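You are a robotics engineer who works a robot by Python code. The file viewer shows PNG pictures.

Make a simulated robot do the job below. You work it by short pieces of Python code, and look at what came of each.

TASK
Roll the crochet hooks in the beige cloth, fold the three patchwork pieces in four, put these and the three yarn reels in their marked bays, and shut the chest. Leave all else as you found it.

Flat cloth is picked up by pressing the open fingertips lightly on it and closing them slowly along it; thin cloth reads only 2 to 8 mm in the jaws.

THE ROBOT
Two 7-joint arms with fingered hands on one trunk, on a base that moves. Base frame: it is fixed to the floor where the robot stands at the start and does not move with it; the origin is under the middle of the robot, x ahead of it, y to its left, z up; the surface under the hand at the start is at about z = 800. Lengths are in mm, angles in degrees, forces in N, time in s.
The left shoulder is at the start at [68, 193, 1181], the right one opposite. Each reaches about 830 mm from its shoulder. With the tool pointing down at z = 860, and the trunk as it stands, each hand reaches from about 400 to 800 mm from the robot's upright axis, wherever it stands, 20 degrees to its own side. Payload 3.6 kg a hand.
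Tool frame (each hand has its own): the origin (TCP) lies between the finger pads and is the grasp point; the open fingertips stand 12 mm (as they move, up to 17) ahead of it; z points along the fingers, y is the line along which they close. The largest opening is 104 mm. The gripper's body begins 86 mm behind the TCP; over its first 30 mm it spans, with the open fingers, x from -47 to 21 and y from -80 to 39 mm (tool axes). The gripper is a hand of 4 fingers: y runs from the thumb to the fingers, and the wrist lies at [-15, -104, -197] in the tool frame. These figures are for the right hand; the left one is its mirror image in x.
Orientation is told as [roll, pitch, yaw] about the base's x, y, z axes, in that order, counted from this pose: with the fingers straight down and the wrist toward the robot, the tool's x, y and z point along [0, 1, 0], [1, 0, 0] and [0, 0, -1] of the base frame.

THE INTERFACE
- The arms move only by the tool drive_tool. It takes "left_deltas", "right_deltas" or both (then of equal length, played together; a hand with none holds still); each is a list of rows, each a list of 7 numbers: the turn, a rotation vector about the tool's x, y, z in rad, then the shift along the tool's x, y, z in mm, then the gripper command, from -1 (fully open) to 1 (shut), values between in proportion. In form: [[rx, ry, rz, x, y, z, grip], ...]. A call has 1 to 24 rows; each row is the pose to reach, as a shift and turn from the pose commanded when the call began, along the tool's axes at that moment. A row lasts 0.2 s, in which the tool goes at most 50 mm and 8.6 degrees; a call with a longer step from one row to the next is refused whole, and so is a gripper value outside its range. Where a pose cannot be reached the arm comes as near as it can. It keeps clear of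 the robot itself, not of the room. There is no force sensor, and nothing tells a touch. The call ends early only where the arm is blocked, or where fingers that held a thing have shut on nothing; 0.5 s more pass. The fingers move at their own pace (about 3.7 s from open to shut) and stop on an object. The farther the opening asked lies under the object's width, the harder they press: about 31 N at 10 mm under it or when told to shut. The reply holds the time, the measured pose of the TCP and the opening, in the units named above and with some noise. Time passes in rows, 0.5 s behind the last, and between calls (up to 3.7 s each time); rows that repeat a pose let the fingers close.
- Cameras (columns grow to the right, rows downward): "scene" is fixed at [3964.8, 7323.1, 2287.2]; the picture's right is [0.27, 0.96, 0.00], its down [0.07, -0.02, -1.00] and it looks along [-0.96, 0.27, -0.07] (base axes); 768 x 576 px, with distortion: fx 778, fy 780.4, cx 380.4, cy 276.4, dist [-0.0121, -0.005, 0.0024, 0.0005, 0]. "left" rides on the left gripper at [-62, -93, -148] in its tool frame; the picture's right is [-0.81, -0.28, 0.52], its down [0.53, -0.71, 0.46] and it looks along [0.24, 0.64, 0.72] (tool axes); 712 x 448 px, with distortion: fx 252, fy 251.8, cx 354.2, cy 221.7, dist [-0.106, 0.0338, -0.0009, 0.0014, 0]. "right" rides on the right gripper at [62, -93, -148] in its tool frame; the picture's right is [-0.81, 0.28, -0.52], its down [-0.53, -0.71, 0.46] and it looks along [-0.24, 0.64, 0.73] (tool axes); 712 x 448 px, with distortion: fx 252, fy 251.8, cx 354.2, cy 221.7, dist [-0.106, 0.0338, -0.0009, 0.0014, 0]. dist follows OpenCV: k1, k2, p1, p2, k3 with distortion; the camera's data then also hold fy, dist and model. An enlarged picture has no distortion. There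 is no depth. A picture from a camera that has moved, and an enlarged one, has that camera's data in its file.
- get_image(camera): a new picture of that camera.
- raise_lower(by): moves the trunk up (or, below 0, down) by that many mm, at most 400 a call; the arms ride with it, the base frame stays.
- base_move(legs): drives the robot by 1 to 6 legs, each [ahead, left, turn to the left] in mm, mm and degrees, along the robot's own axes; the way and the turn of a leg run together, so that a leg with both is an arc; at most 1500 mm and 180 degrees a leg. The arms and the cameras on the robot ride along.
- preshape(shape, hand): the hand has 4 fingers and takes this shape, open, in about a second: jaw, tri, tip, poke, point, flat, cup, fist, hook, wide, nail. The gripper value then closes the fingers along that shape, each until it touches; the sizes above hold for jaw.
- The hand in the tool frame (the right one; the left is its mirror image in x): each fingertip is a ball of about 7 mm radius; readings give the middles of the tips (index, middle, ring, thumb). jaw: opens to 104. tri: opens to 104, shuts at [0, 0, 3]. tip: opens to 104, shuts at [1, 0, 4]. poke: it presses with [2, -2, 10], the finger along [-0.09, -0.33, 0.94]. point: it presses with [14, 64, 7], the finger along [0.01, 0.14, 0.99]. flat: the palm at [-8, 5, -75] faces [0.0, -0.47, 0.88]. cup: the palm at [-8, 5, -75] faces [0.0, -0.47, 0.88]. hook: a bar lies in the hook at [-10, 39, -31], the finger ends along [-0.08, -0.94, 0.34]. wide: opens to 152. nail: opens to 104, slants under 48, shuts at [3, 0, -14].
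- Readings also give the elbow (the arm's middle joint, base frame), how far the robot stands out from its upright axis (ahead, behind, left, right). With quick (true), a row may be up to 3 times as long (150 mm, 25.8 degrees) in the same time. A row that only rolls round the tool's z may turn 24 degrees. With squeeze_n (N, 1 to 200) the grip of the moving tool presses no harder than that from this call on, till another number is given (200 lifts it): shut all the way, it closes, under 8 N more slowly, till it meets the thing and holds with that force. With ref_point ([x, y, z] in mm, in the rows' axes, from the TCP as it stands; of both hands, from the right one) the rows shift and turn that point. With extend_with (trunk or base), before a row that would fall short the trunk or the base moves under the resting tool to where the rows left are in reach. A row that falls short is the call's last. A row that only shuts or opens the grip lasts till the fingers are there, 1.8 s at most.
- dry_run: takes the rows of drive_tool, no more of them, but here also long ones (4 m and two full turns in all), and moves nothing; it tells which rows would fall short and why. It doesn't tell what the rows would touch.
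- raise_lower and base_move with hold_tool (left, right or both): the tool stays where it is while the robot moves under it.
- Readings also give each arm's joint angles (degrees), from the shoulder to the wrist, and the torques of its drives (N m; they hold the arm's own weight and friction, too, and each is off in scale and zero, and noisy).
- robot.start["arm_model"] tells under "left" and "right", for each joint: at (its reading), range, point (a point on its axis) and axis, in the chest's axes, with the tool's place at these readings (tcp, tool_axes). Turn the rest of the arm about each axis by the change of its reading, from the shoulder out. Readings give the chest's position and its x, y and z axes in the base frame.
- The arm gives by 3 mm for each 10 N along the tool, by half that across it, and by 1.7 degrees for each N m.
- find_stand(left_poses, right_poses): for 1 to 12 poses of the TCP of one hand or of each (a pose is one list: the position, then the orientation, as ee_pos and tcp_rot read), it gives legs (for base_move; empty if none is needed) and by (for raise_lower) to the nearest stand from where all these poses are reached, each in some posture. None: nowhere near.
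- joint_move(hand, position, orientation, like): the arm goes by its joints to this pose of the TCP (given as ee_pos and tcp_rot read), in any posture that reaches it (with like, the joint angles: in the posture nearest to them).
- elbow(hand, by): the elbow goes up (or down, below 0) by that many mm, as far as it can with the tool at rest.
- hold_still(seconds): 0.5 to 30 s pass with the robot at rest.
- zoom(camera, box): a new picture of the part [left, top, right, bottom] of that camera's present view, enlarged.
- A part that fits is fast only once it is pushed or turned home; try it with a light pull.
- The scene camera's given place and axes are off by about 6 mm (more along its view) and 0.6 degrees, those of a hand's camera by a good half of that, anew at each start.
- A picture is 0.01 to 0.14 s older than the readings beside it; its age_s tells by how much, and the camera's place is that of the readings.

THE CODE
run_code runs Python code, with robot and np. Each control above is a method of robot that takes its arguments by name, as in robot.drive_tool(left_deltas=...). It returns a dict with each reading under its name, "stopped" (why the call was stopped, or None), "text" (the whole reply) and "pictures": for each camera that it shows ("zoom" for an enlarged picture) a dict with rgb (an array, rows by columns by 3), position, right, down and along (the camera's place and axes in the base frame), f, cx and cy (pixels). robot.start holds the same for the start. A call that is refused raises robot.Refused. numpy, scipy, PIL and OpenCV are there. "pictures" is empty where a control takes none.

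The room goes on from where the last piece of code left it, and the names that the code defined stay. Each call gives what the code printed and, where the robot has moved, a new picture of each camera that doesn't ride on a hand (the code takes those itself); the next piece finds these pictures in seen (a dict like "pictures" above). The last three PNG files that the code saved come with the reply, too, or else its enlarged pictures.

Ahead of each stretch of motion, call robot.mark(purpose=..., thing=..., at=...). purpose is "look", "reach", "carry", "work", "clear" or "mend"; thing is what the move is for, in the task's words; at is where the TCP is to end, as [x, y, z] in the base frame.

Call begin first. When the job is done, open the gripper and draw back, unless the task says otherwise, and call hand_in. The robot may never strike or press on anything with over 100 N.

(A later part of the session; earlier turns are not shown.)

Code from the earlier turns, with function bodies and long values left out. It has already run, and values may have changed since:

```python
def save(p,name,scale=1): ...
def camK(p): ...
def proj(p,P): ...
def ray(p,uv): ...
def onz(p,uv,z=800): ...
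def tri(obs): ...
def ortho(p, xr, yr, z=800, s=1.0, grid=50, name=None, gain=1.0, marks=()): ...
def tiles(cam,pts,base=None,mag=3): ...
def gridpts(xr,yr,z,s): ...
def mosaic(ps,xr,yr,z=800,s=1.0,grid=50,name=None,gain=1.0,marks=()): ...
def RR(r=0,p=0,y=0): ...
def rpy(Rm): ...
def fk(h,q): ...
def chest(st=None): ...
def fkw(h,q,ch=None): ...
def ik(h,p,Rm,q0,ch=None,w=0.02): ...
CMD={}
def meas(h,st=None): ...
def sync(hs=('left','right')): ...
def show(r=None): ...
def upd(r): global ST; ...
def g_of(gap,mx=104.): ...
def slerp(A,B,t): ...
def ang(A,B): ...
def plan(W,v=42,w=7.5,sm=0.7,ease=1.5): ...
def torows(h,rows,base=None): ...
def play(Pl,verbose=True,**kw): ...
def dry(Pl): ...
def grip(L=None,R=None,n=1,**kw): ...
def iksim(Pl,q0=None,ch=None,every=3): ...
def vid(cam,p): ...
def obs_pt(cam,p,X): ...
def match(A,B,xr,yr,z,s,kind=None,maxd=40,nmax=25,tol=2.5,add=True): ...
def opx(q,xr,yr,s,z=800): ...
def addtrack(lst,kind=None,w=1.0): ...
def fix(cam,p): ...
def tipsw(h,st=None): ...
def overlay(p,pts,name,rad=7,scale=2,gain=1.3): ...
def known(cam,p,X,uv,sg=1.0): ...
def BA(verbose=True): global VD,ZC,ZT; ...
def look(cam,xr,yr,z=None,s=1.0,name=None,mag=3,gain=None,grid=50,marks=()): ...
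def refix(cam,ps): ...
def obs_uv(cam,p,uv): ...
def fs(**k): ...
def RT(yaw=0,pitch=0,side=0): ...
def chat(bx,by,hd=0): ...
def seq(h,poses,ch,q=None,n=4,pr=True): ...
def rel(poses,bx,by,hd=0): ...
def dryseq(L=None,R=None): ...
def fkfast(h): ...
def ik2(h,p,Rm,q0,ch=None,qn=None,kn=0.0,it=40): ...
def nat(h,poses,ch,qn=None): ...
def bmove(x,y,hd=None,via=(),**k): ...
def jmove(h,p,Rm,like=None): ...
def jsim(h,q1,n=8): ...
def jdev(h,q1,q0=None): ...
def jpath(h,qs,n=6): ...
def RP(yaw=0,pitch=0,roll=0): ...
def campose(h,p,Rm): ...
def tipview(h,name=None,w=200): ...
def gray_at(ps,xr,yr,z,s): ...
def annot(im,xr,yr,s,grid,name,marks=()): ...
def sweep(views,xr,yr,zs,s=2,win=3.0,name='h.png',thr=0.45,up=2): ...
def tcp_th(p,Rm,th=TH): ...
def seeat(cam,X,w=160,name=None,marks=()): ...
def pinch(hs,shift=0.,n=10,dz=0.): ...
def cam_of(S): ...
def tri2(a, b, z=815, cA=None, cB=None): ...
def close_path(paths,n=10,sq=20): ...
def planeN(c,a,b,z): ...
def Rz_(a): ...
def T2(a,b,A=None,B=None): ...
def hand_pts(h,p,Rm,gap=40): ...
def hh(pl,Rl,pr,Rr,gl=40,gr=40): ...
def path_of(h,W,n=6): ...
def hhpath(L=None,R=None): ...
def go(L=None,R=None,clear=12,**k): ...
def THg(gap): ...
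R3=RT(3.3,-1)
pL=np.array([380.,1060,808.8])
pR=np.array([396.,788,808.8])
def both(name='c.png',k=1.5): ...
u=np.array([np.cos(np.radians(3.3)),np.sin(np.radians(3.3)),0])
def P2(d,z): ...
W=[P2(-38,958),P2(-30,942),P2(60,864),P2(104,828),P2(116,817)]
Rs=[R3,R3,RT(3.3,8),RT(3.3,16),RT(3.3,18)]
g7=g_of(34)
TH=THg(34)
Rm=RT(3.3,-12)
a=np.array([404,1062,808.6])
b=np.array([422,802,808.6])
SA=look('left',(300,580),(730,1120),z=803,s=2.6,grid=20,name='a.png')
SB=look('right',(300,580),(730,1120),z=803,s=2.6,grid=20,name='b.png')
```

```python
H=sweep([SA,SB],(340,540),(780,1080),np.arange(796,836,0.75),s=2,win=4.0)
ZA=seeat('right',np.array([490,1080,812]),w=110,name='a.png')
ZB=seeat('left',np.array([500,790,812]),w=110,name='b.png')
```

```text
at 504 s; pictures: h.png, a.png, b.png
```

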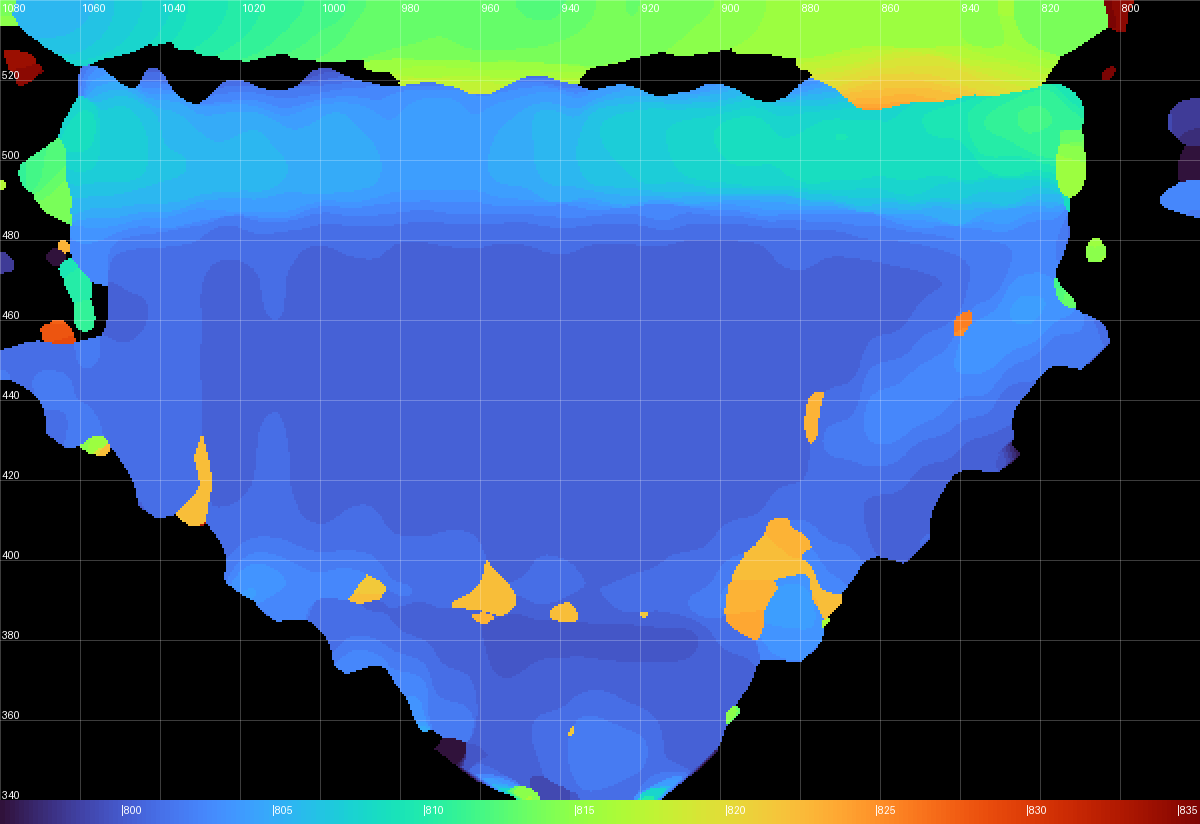

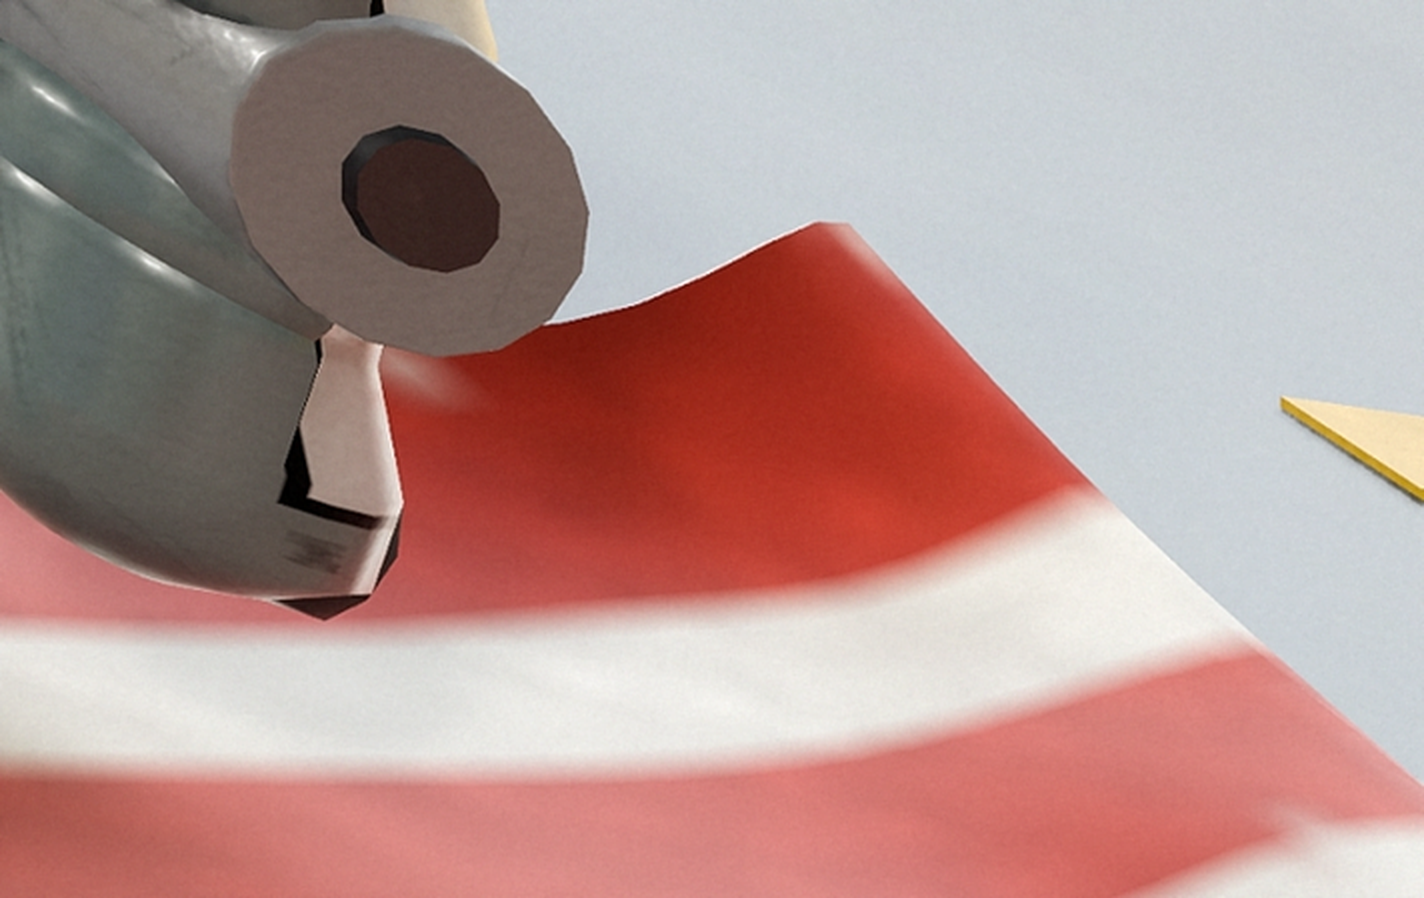

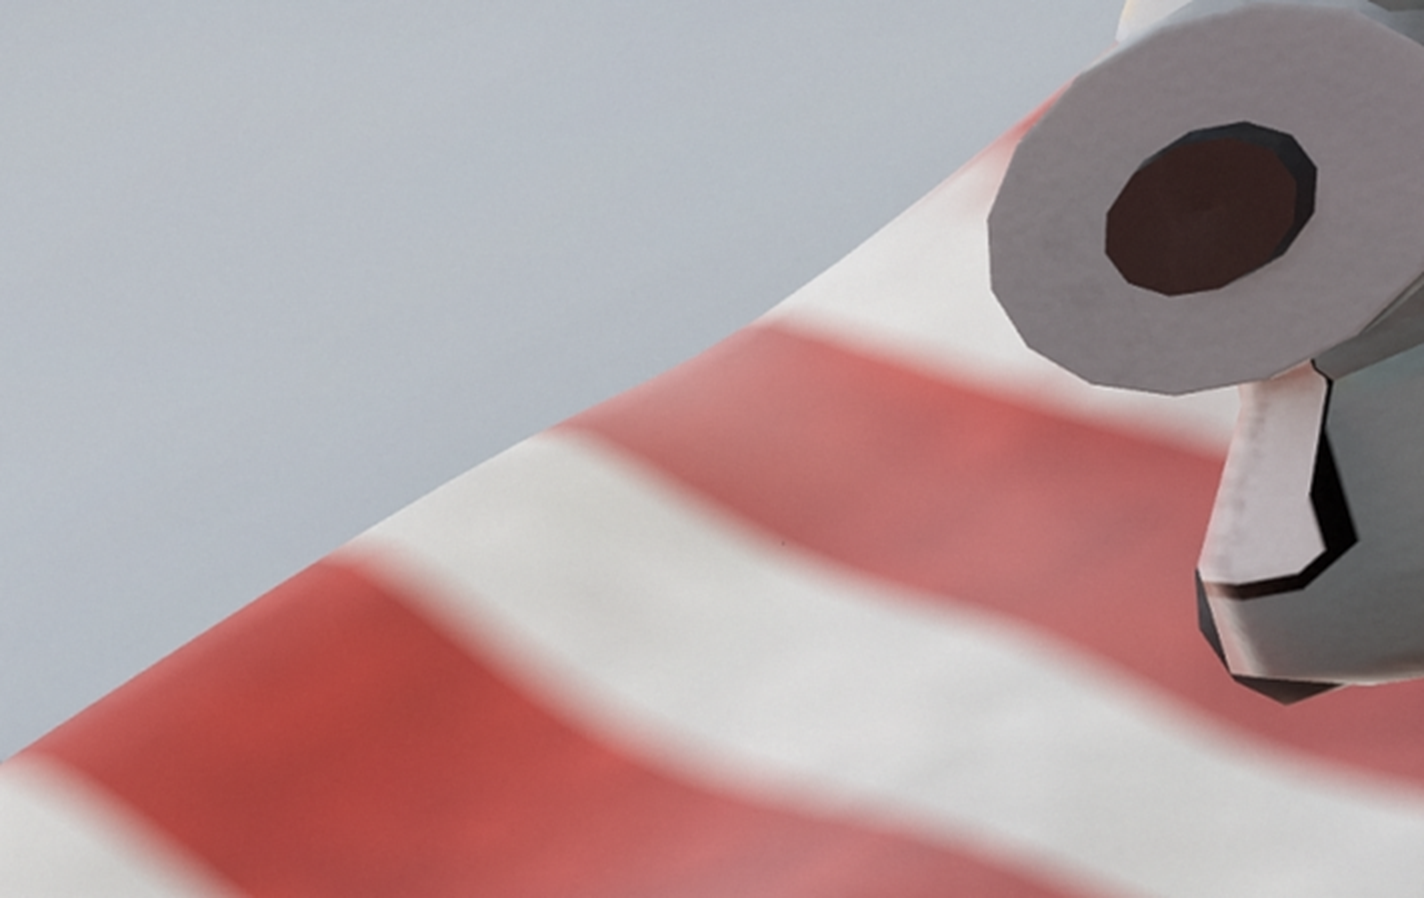

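```python
robot.mark(purpose='mend',thing='striped patchwork piece',at=[412,803,819])
go(L=[(tcp_th(a+[-7,0,12],Rm,TH),Rm,None)],R=[(tcp_th(b+[-20,0,2.2],Rm,TH),Rm,None),(tcp_th(b+[-32,0,2.2],Rm,TH),Rm,None)],v=3,ease=0.3,sm=0.01)
print(tipsw('right')[3])
SB=look('right',(320,540),(740,1000),z=803,s=4,grid=20,name='b.png')
```

```text
NOTE ["left joints allow a turn about the tool's z of: [250.0, -100.0]", "right joints allow a turn about the tool's z of: [90.0, -70.0]"]
left rows 5 at [ 420.3 1062.7  828.6] [0.3, -12.0, 3.2] err [-0.  -0.6 -0. ] 0.3 gap 34.8 q [54, 39, -51, 122, 4, -77, 60]
right rows 5 at [413.  802.5 819.2] [0.1, -12.0, 3.3] err [-0.3 -0.8  0.4] 0.1 gap 35.9 q [96, 51, -106, 126, 7, -72, 98]
[386.81576296 799.09179372 810.83819034]
at 506 s; pictures: scene, b.png
```

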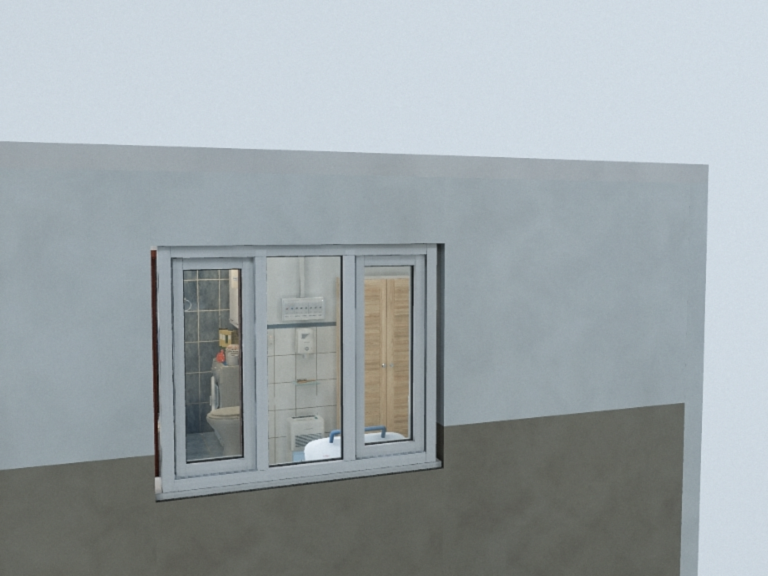

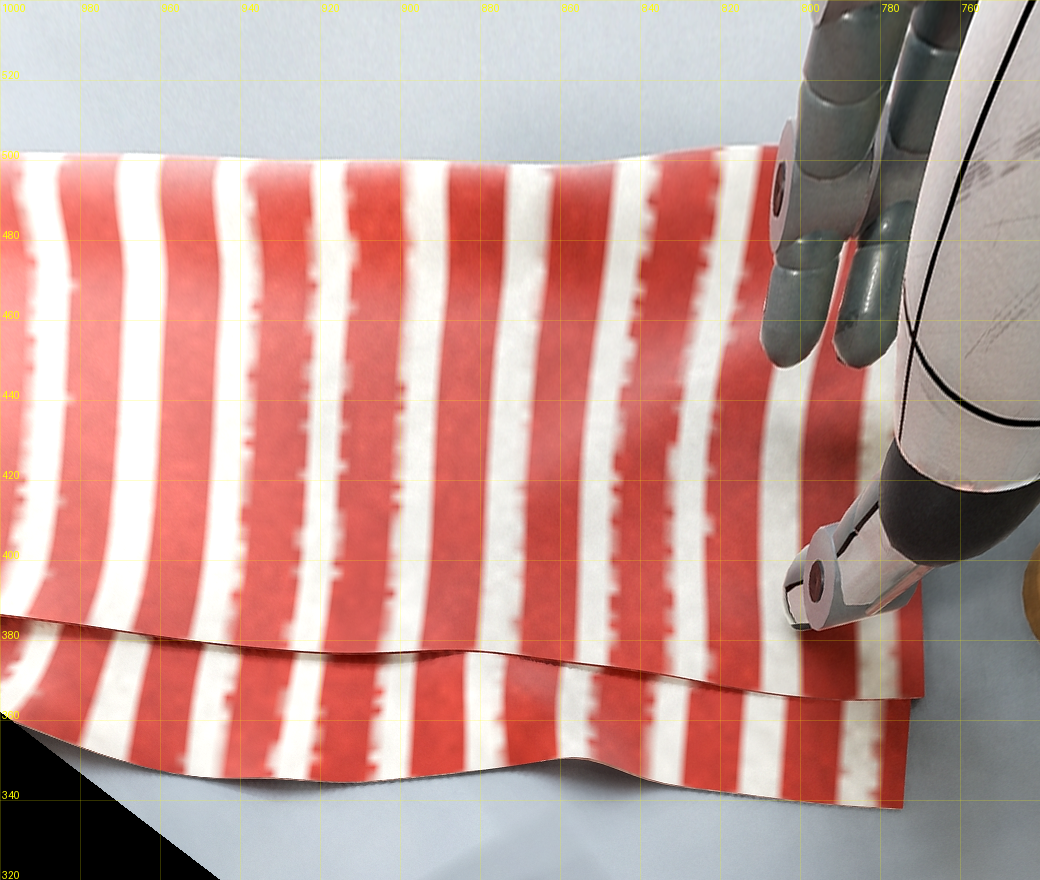

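```python
SA=look('left',(310,530),(740,1110),z=803,s=3.2,grid=20,name='a.png')
SB=look('right',(310,530),(740,1110),z=803,s=3.2,grid=20,name='b.png')
g8=g_of(46)
RLf=RT(-90,-1); RRn=RT(90,-1)
print(hh(np.array([482,930,809.]),RLf,np.array([390,922,809.]),RRn))
dryseq(L=[((482,930,860),RLf),((482,930,809),RLf),((482,930,985),RLf),((482,790,960),RLf),((482,950,815),RLf)],R=[((390,922,860),RRn),((390,922,809),RRn),((390,922,985),RRn),((390,790,960),RRn),((390,950,815),RRn)])
```

```text
21.36796023156745
every row is in reach
at 506 s; pictures: scene, a.png, b.png
```

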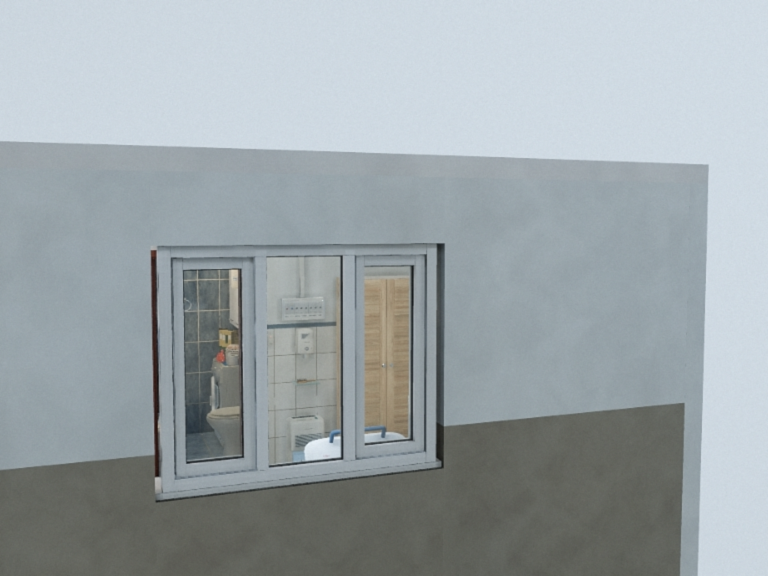

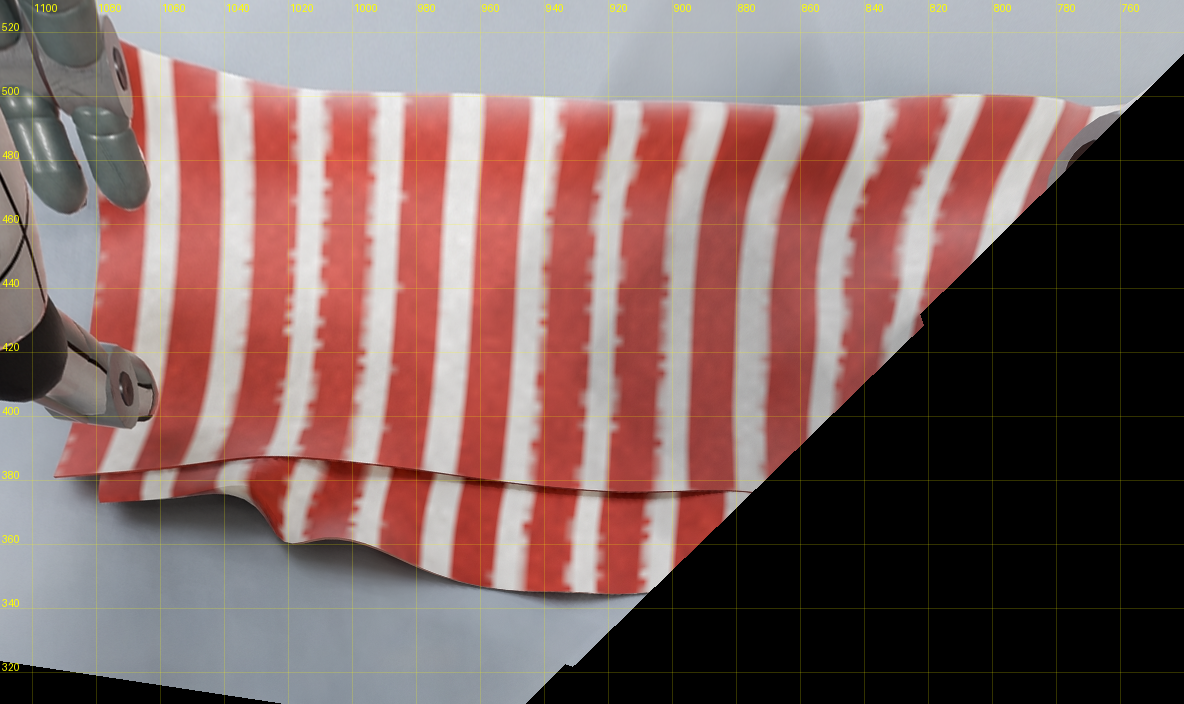

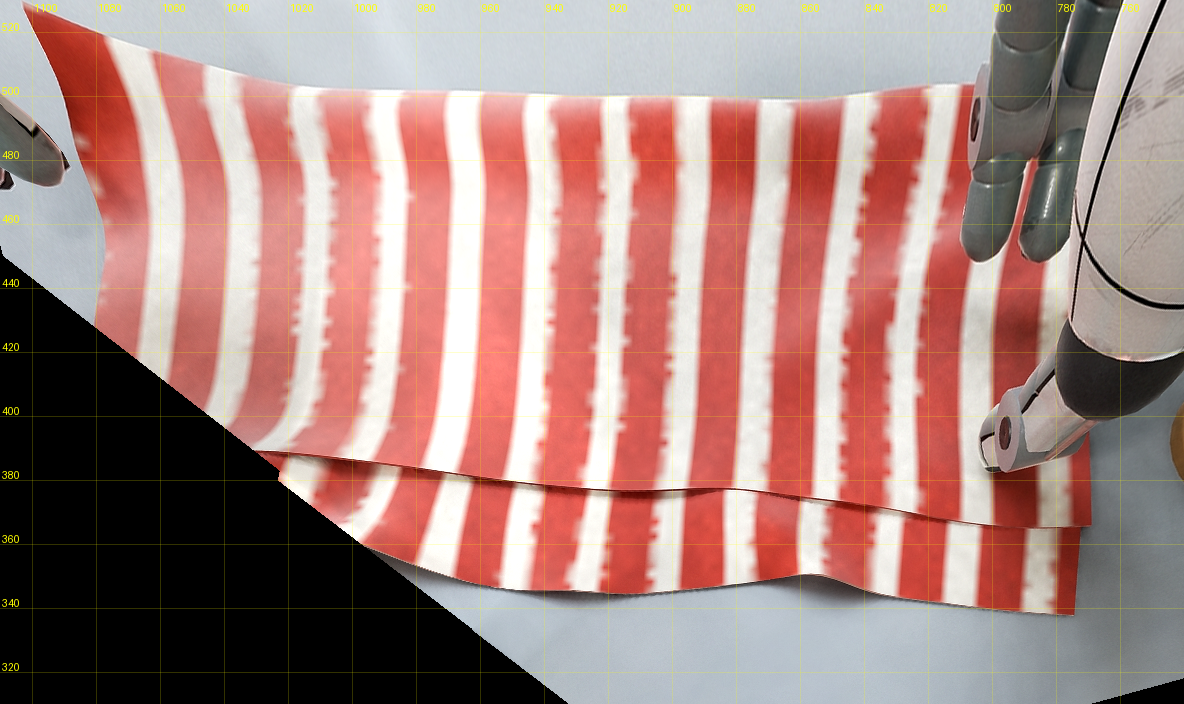

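```python
robot.mark(purpose='reach',thing='striped patchwork piece',at=[483,920,810])
RLf=RT(-94,-1); RRn=RT(86,-1)
qL=np.array([483,920,809.3]); qR=np.array([393,926.5,809.3])
Lp=[((440,1055,862),RT(-20,-8),g8),((480,985,865),RT(-75,-2),g8),(qL+[0,0,32],RLf,g8),(qL+[0,0,14],RLf,g8)]
Rp=[((408,812,860),RT(25,-8),g8),((395,870,862),RT(72,-2),g8),(qR+[0,0,32],RRn,g8),(qR+[0,0,14],RRn,g8)]
go(L=Lp,R=Rp,test=True)
go(L=Lp,R=Rp,v=28)
print(tipsw('left').round(1),tipsw('right').round(1))
both()
```

```text
hand clearance 16
rows 15
every row is in reach
left fingertips at the last pose, as now bent (base frame): [[476.0, 896.0, 820.0], [493.0, 895.0, 820.0], [510.0, 893.0, 823.0], [485.0, 944.0, 820.0]]
right fingertips at the last pose, as now bent (base frame): [[389.0, 950.0, 819.0], [406.0, 949.0, 819.0], [423.0, 949.0, 824.0], [392.0, 899.0, 820.0]]
hand clearance 16
NOTE ["left joints allow a turn about the tool's z of: [30.0, -80.0]", "right joints allow a turn about the tool's z of: [0.0, -80.0]"]
left rows 16 at [482.9 918.6 823.4] [0.0, -1.0, -93.8] err [-0.1 -1.4  0.1] 0.2 gap 45.6 q [88, 13, -64, 59, 90, -71, -64]
right rows 16 at [393.5 925.9 823.2] [0.1, -0.9, 86.0] err [ 0.5 -0.6 -0.1] 0.1 gap 44.8 q [116, 34, -118, 99, 105, -27, -32]
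[[475.3 888.7 819.3]
 [492.  888.3 820. ]
 [509.  884.8 821.9]
 [484.8 949.8 820. ]] [[389.7 957.3 819.6]
 [406.4 955.2 819.9]
 [424.4 955.1 822.9]
 [390.7 895.2 819.5]]
at 509 s; pictures: scene, c.png
```

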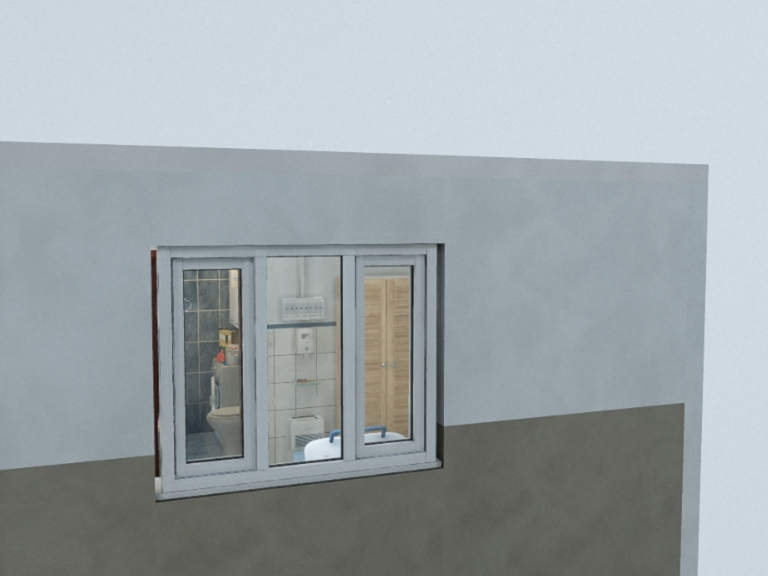

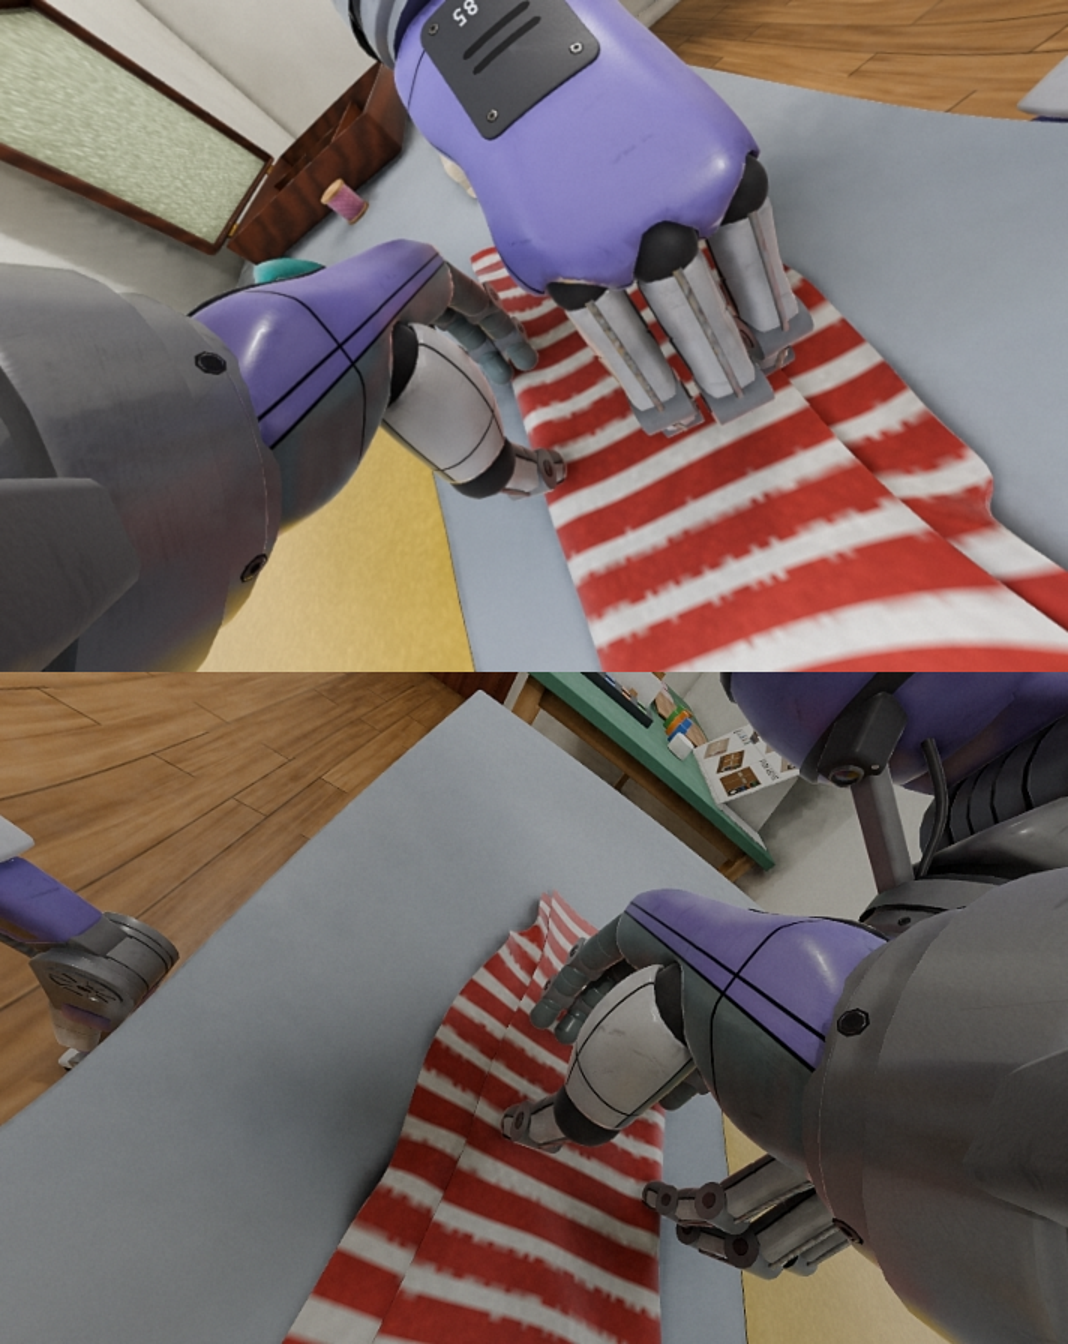

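```python
qL=np.array([483,918.5,809.5]); qR=np.array([393,930,809.5])
go(L=[(qL,RLf,None)],R=[(qR,RRn,None)],v=6,ease=0.5)
robot.mark(purpose='work',thing='striped patchwork piece',at=[483,950,815])
close_path({'left':(qL+[0.5,7,0],None),'right':(qR+[-0.5,-7,0],None)},n=10,sq=20)
both()
tipview('right',name='b.png',w=260)
```

```text
hand clearance 19
NOTE ["left joints allow a turn about the tool's z of: [20.0, -80.0]", "right joints allow a turn about the tool's z of: [0.0, -80.0]"]
left rows 3 at [483.2 917.3 812.3] [0.1, -0.8, -93.8] err [ 0.2 -1.2  2.8] 0.3 gap 46.4 q [87, 12, -64, 57, 89, -70, -66]
right rows 3 at [393.6 929.5 813.3] [0.0, -0.7, 85.9] err [ 0.6 -0.5  3.8] 0.3 gap 45.9 q [115, 33, -118, 98, 104, -26, -31]
left [483.5, 924.0, 812.1] gap 8.4 [[-5.6, 11.2, 3.9], [11.5, 9.6, 2.8], [28.5, 6.1, -0.1], [-0.5, -2.7, -0.3]]
right [394.4, 924.0, 813.0] gap 10.0 [[7.1, 10.8, 3.5], [-10.1, 12.6, 3.6], [-28.1, 7.9, 0.5], [0.4, -4.6, -0.2]]
at 515 s; pictures: scene, c.png, b.png
```

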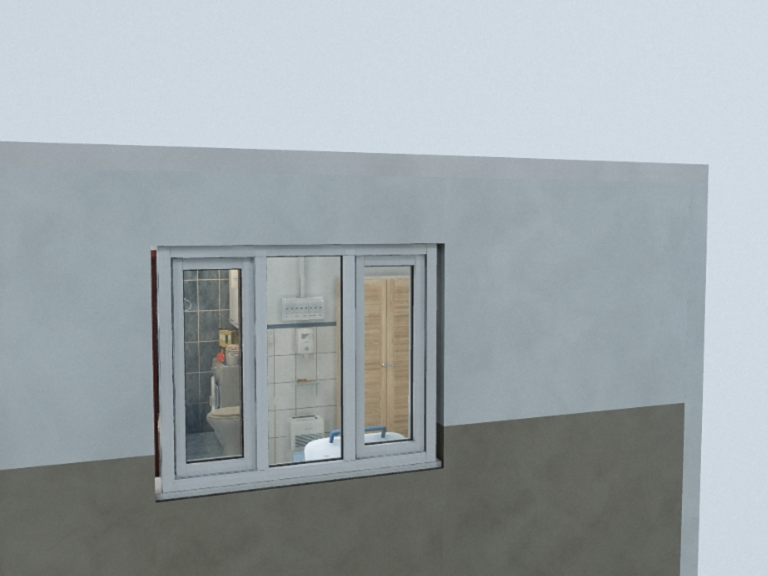

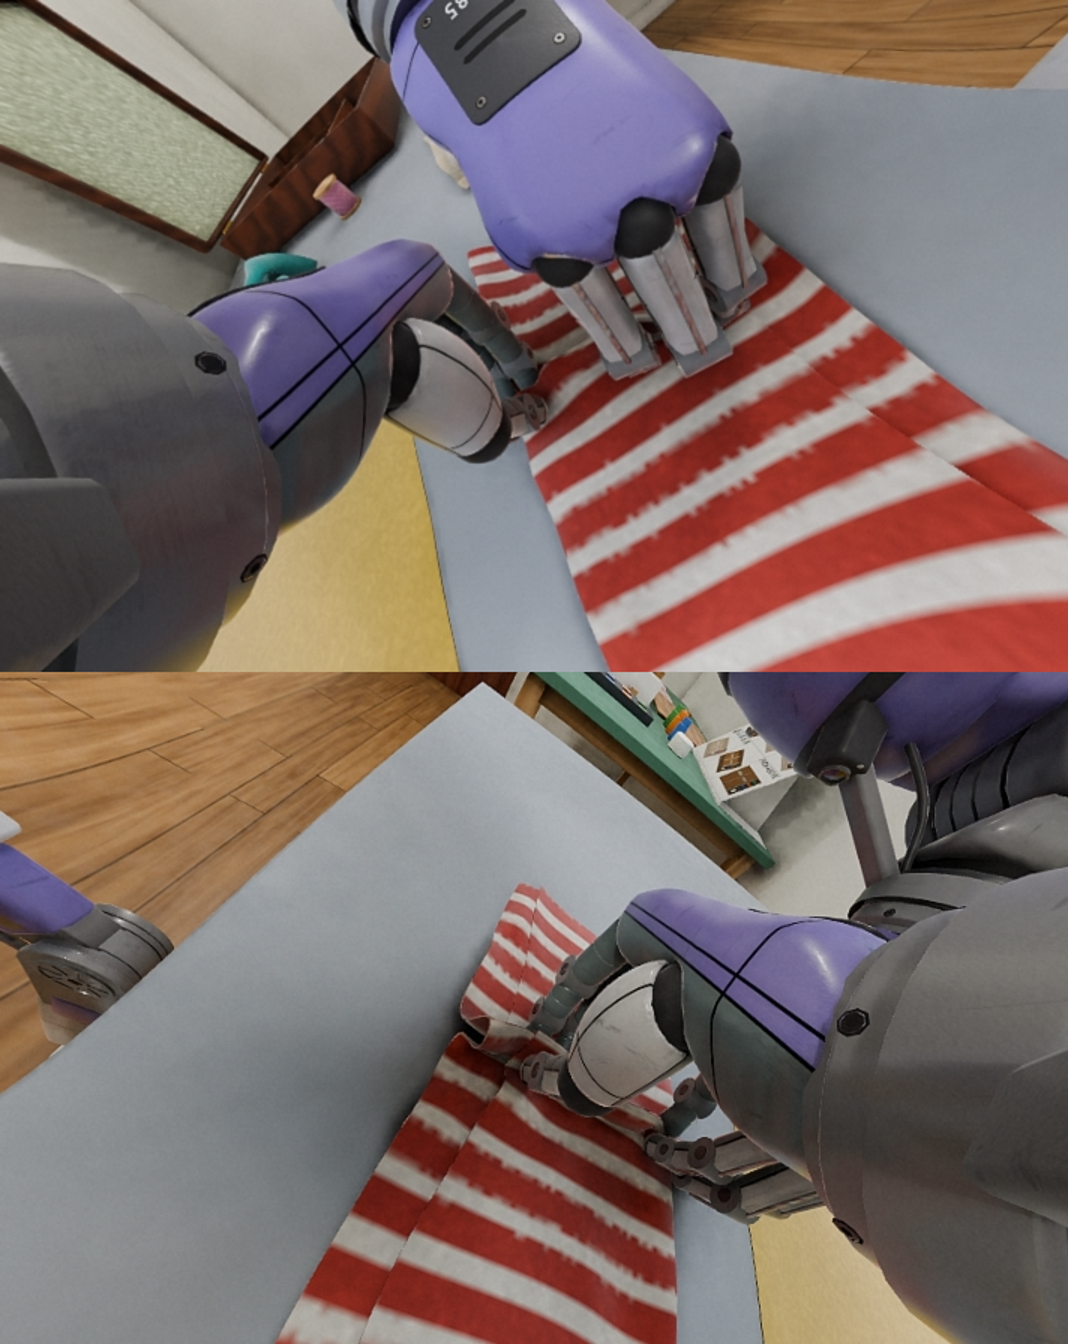

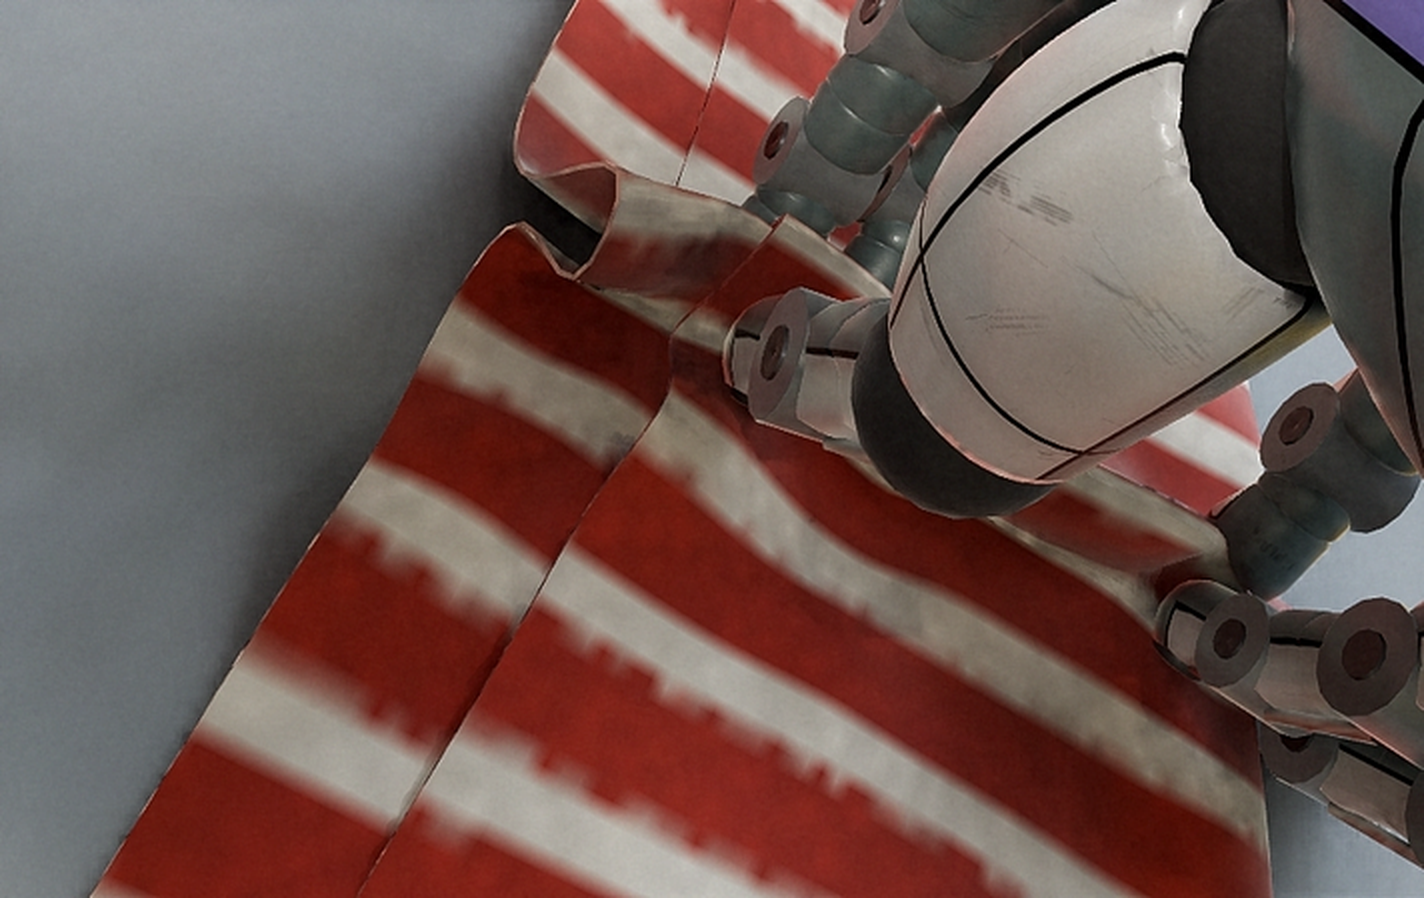

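```python
qL=CMD['left'][0].copy(); qR=CMD['right'][0].copy()
def Q2(dy,z,dx=0):
    a=qL+[dx,dy,0]; b=qR+[dx,dy,0]; a[2]=z; b[2]=z; return a,b
W=[Q2(0,835),Q2(0,900),Q2(10,955),Q2(50,982)]
go(L=[(w[0],RLf,None) for w in W],R=[(w[1],RRn,None) for w in W],v=14)
both()
```

```text
hand clearance 20
NOTE ["left joints allow a turn about the tool's z of: [50.0, -80.0]", "right joints allow a turn about the tool's z of: [10.0, -90.0]"]
left rows 16 at [483.8 974.  981.6] [0.1, -0.9, -94.2] err [ 0.3 -1.5 -0.4] 0.2 gap 5.9 q [100, 23, -58, 71, 97, -85, -54]
right rows 16 at [392.9 972.  981.7] [0.1, -0.9, 86.0] err [ 0.4 -1.  -0.3] 0.1 gap 6.5 q [133, 31, -110, 104, 114, -39, -21]
at 520 s; pictures: scene, c.png
```

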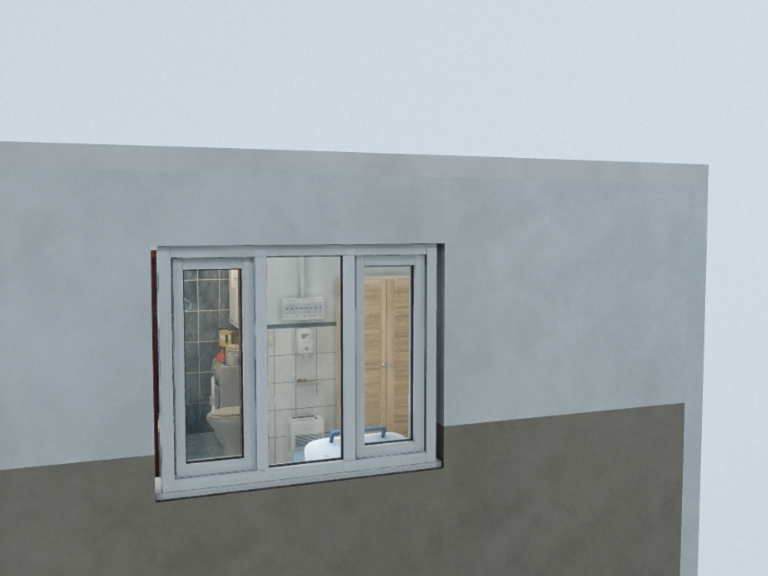

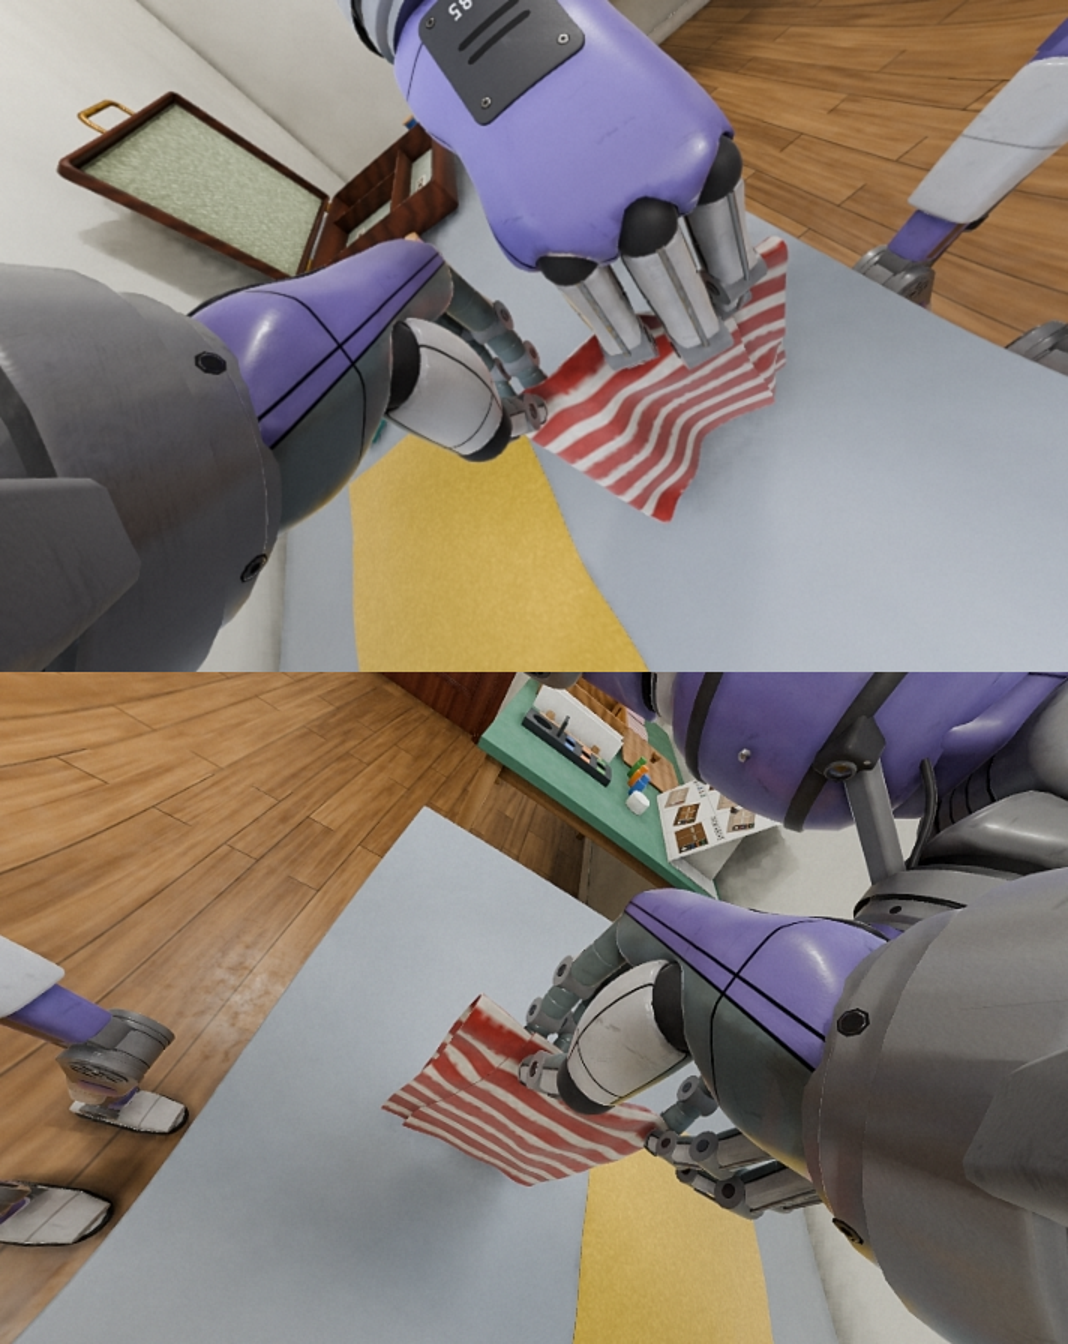

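```python
W=[Q2(72,968),Q2(62,950),Q2(-34,868),Q2(-84,828),Q2(-96,817)]
go(L=[(w[0],RLf,None) for w in W],R=[(w[1],RRn,None) for w in W],v=16,sm=0.5)
both()
SA=look('left',(300,540),(760,1040),z=805,s=3.5,grid=20,name='a.png')
SB=look('right',(300,540),(760,1040),z=805,s=3.5,grid=20,name='b.png')
```

```text
hand clearance 20
NOTE ["left joints allow a turn about the tool's z of: [10.0, -80.0]", "right joints allow a turn about the tool's z of: [10.0, -90.0]"]
left rows 18 at [483.7 828.6 816.4] [0.0, -0.8, -94.2] err [ 0.2 -0.9 -0.6] 0.3 gap 5.9 q [90, -1, -66, 46, 87, -67, -64]
right rows 18 at [393.1 826.5 817.5] [0.1, -1.0, 86.0] err [ 0.6 -0.5  0.5] 0.1 gap 6.2 q [112, 50, -113, 101, 112, -34, -50]
at 524 s; pictures: scene, c.png, a.png, b.png
```

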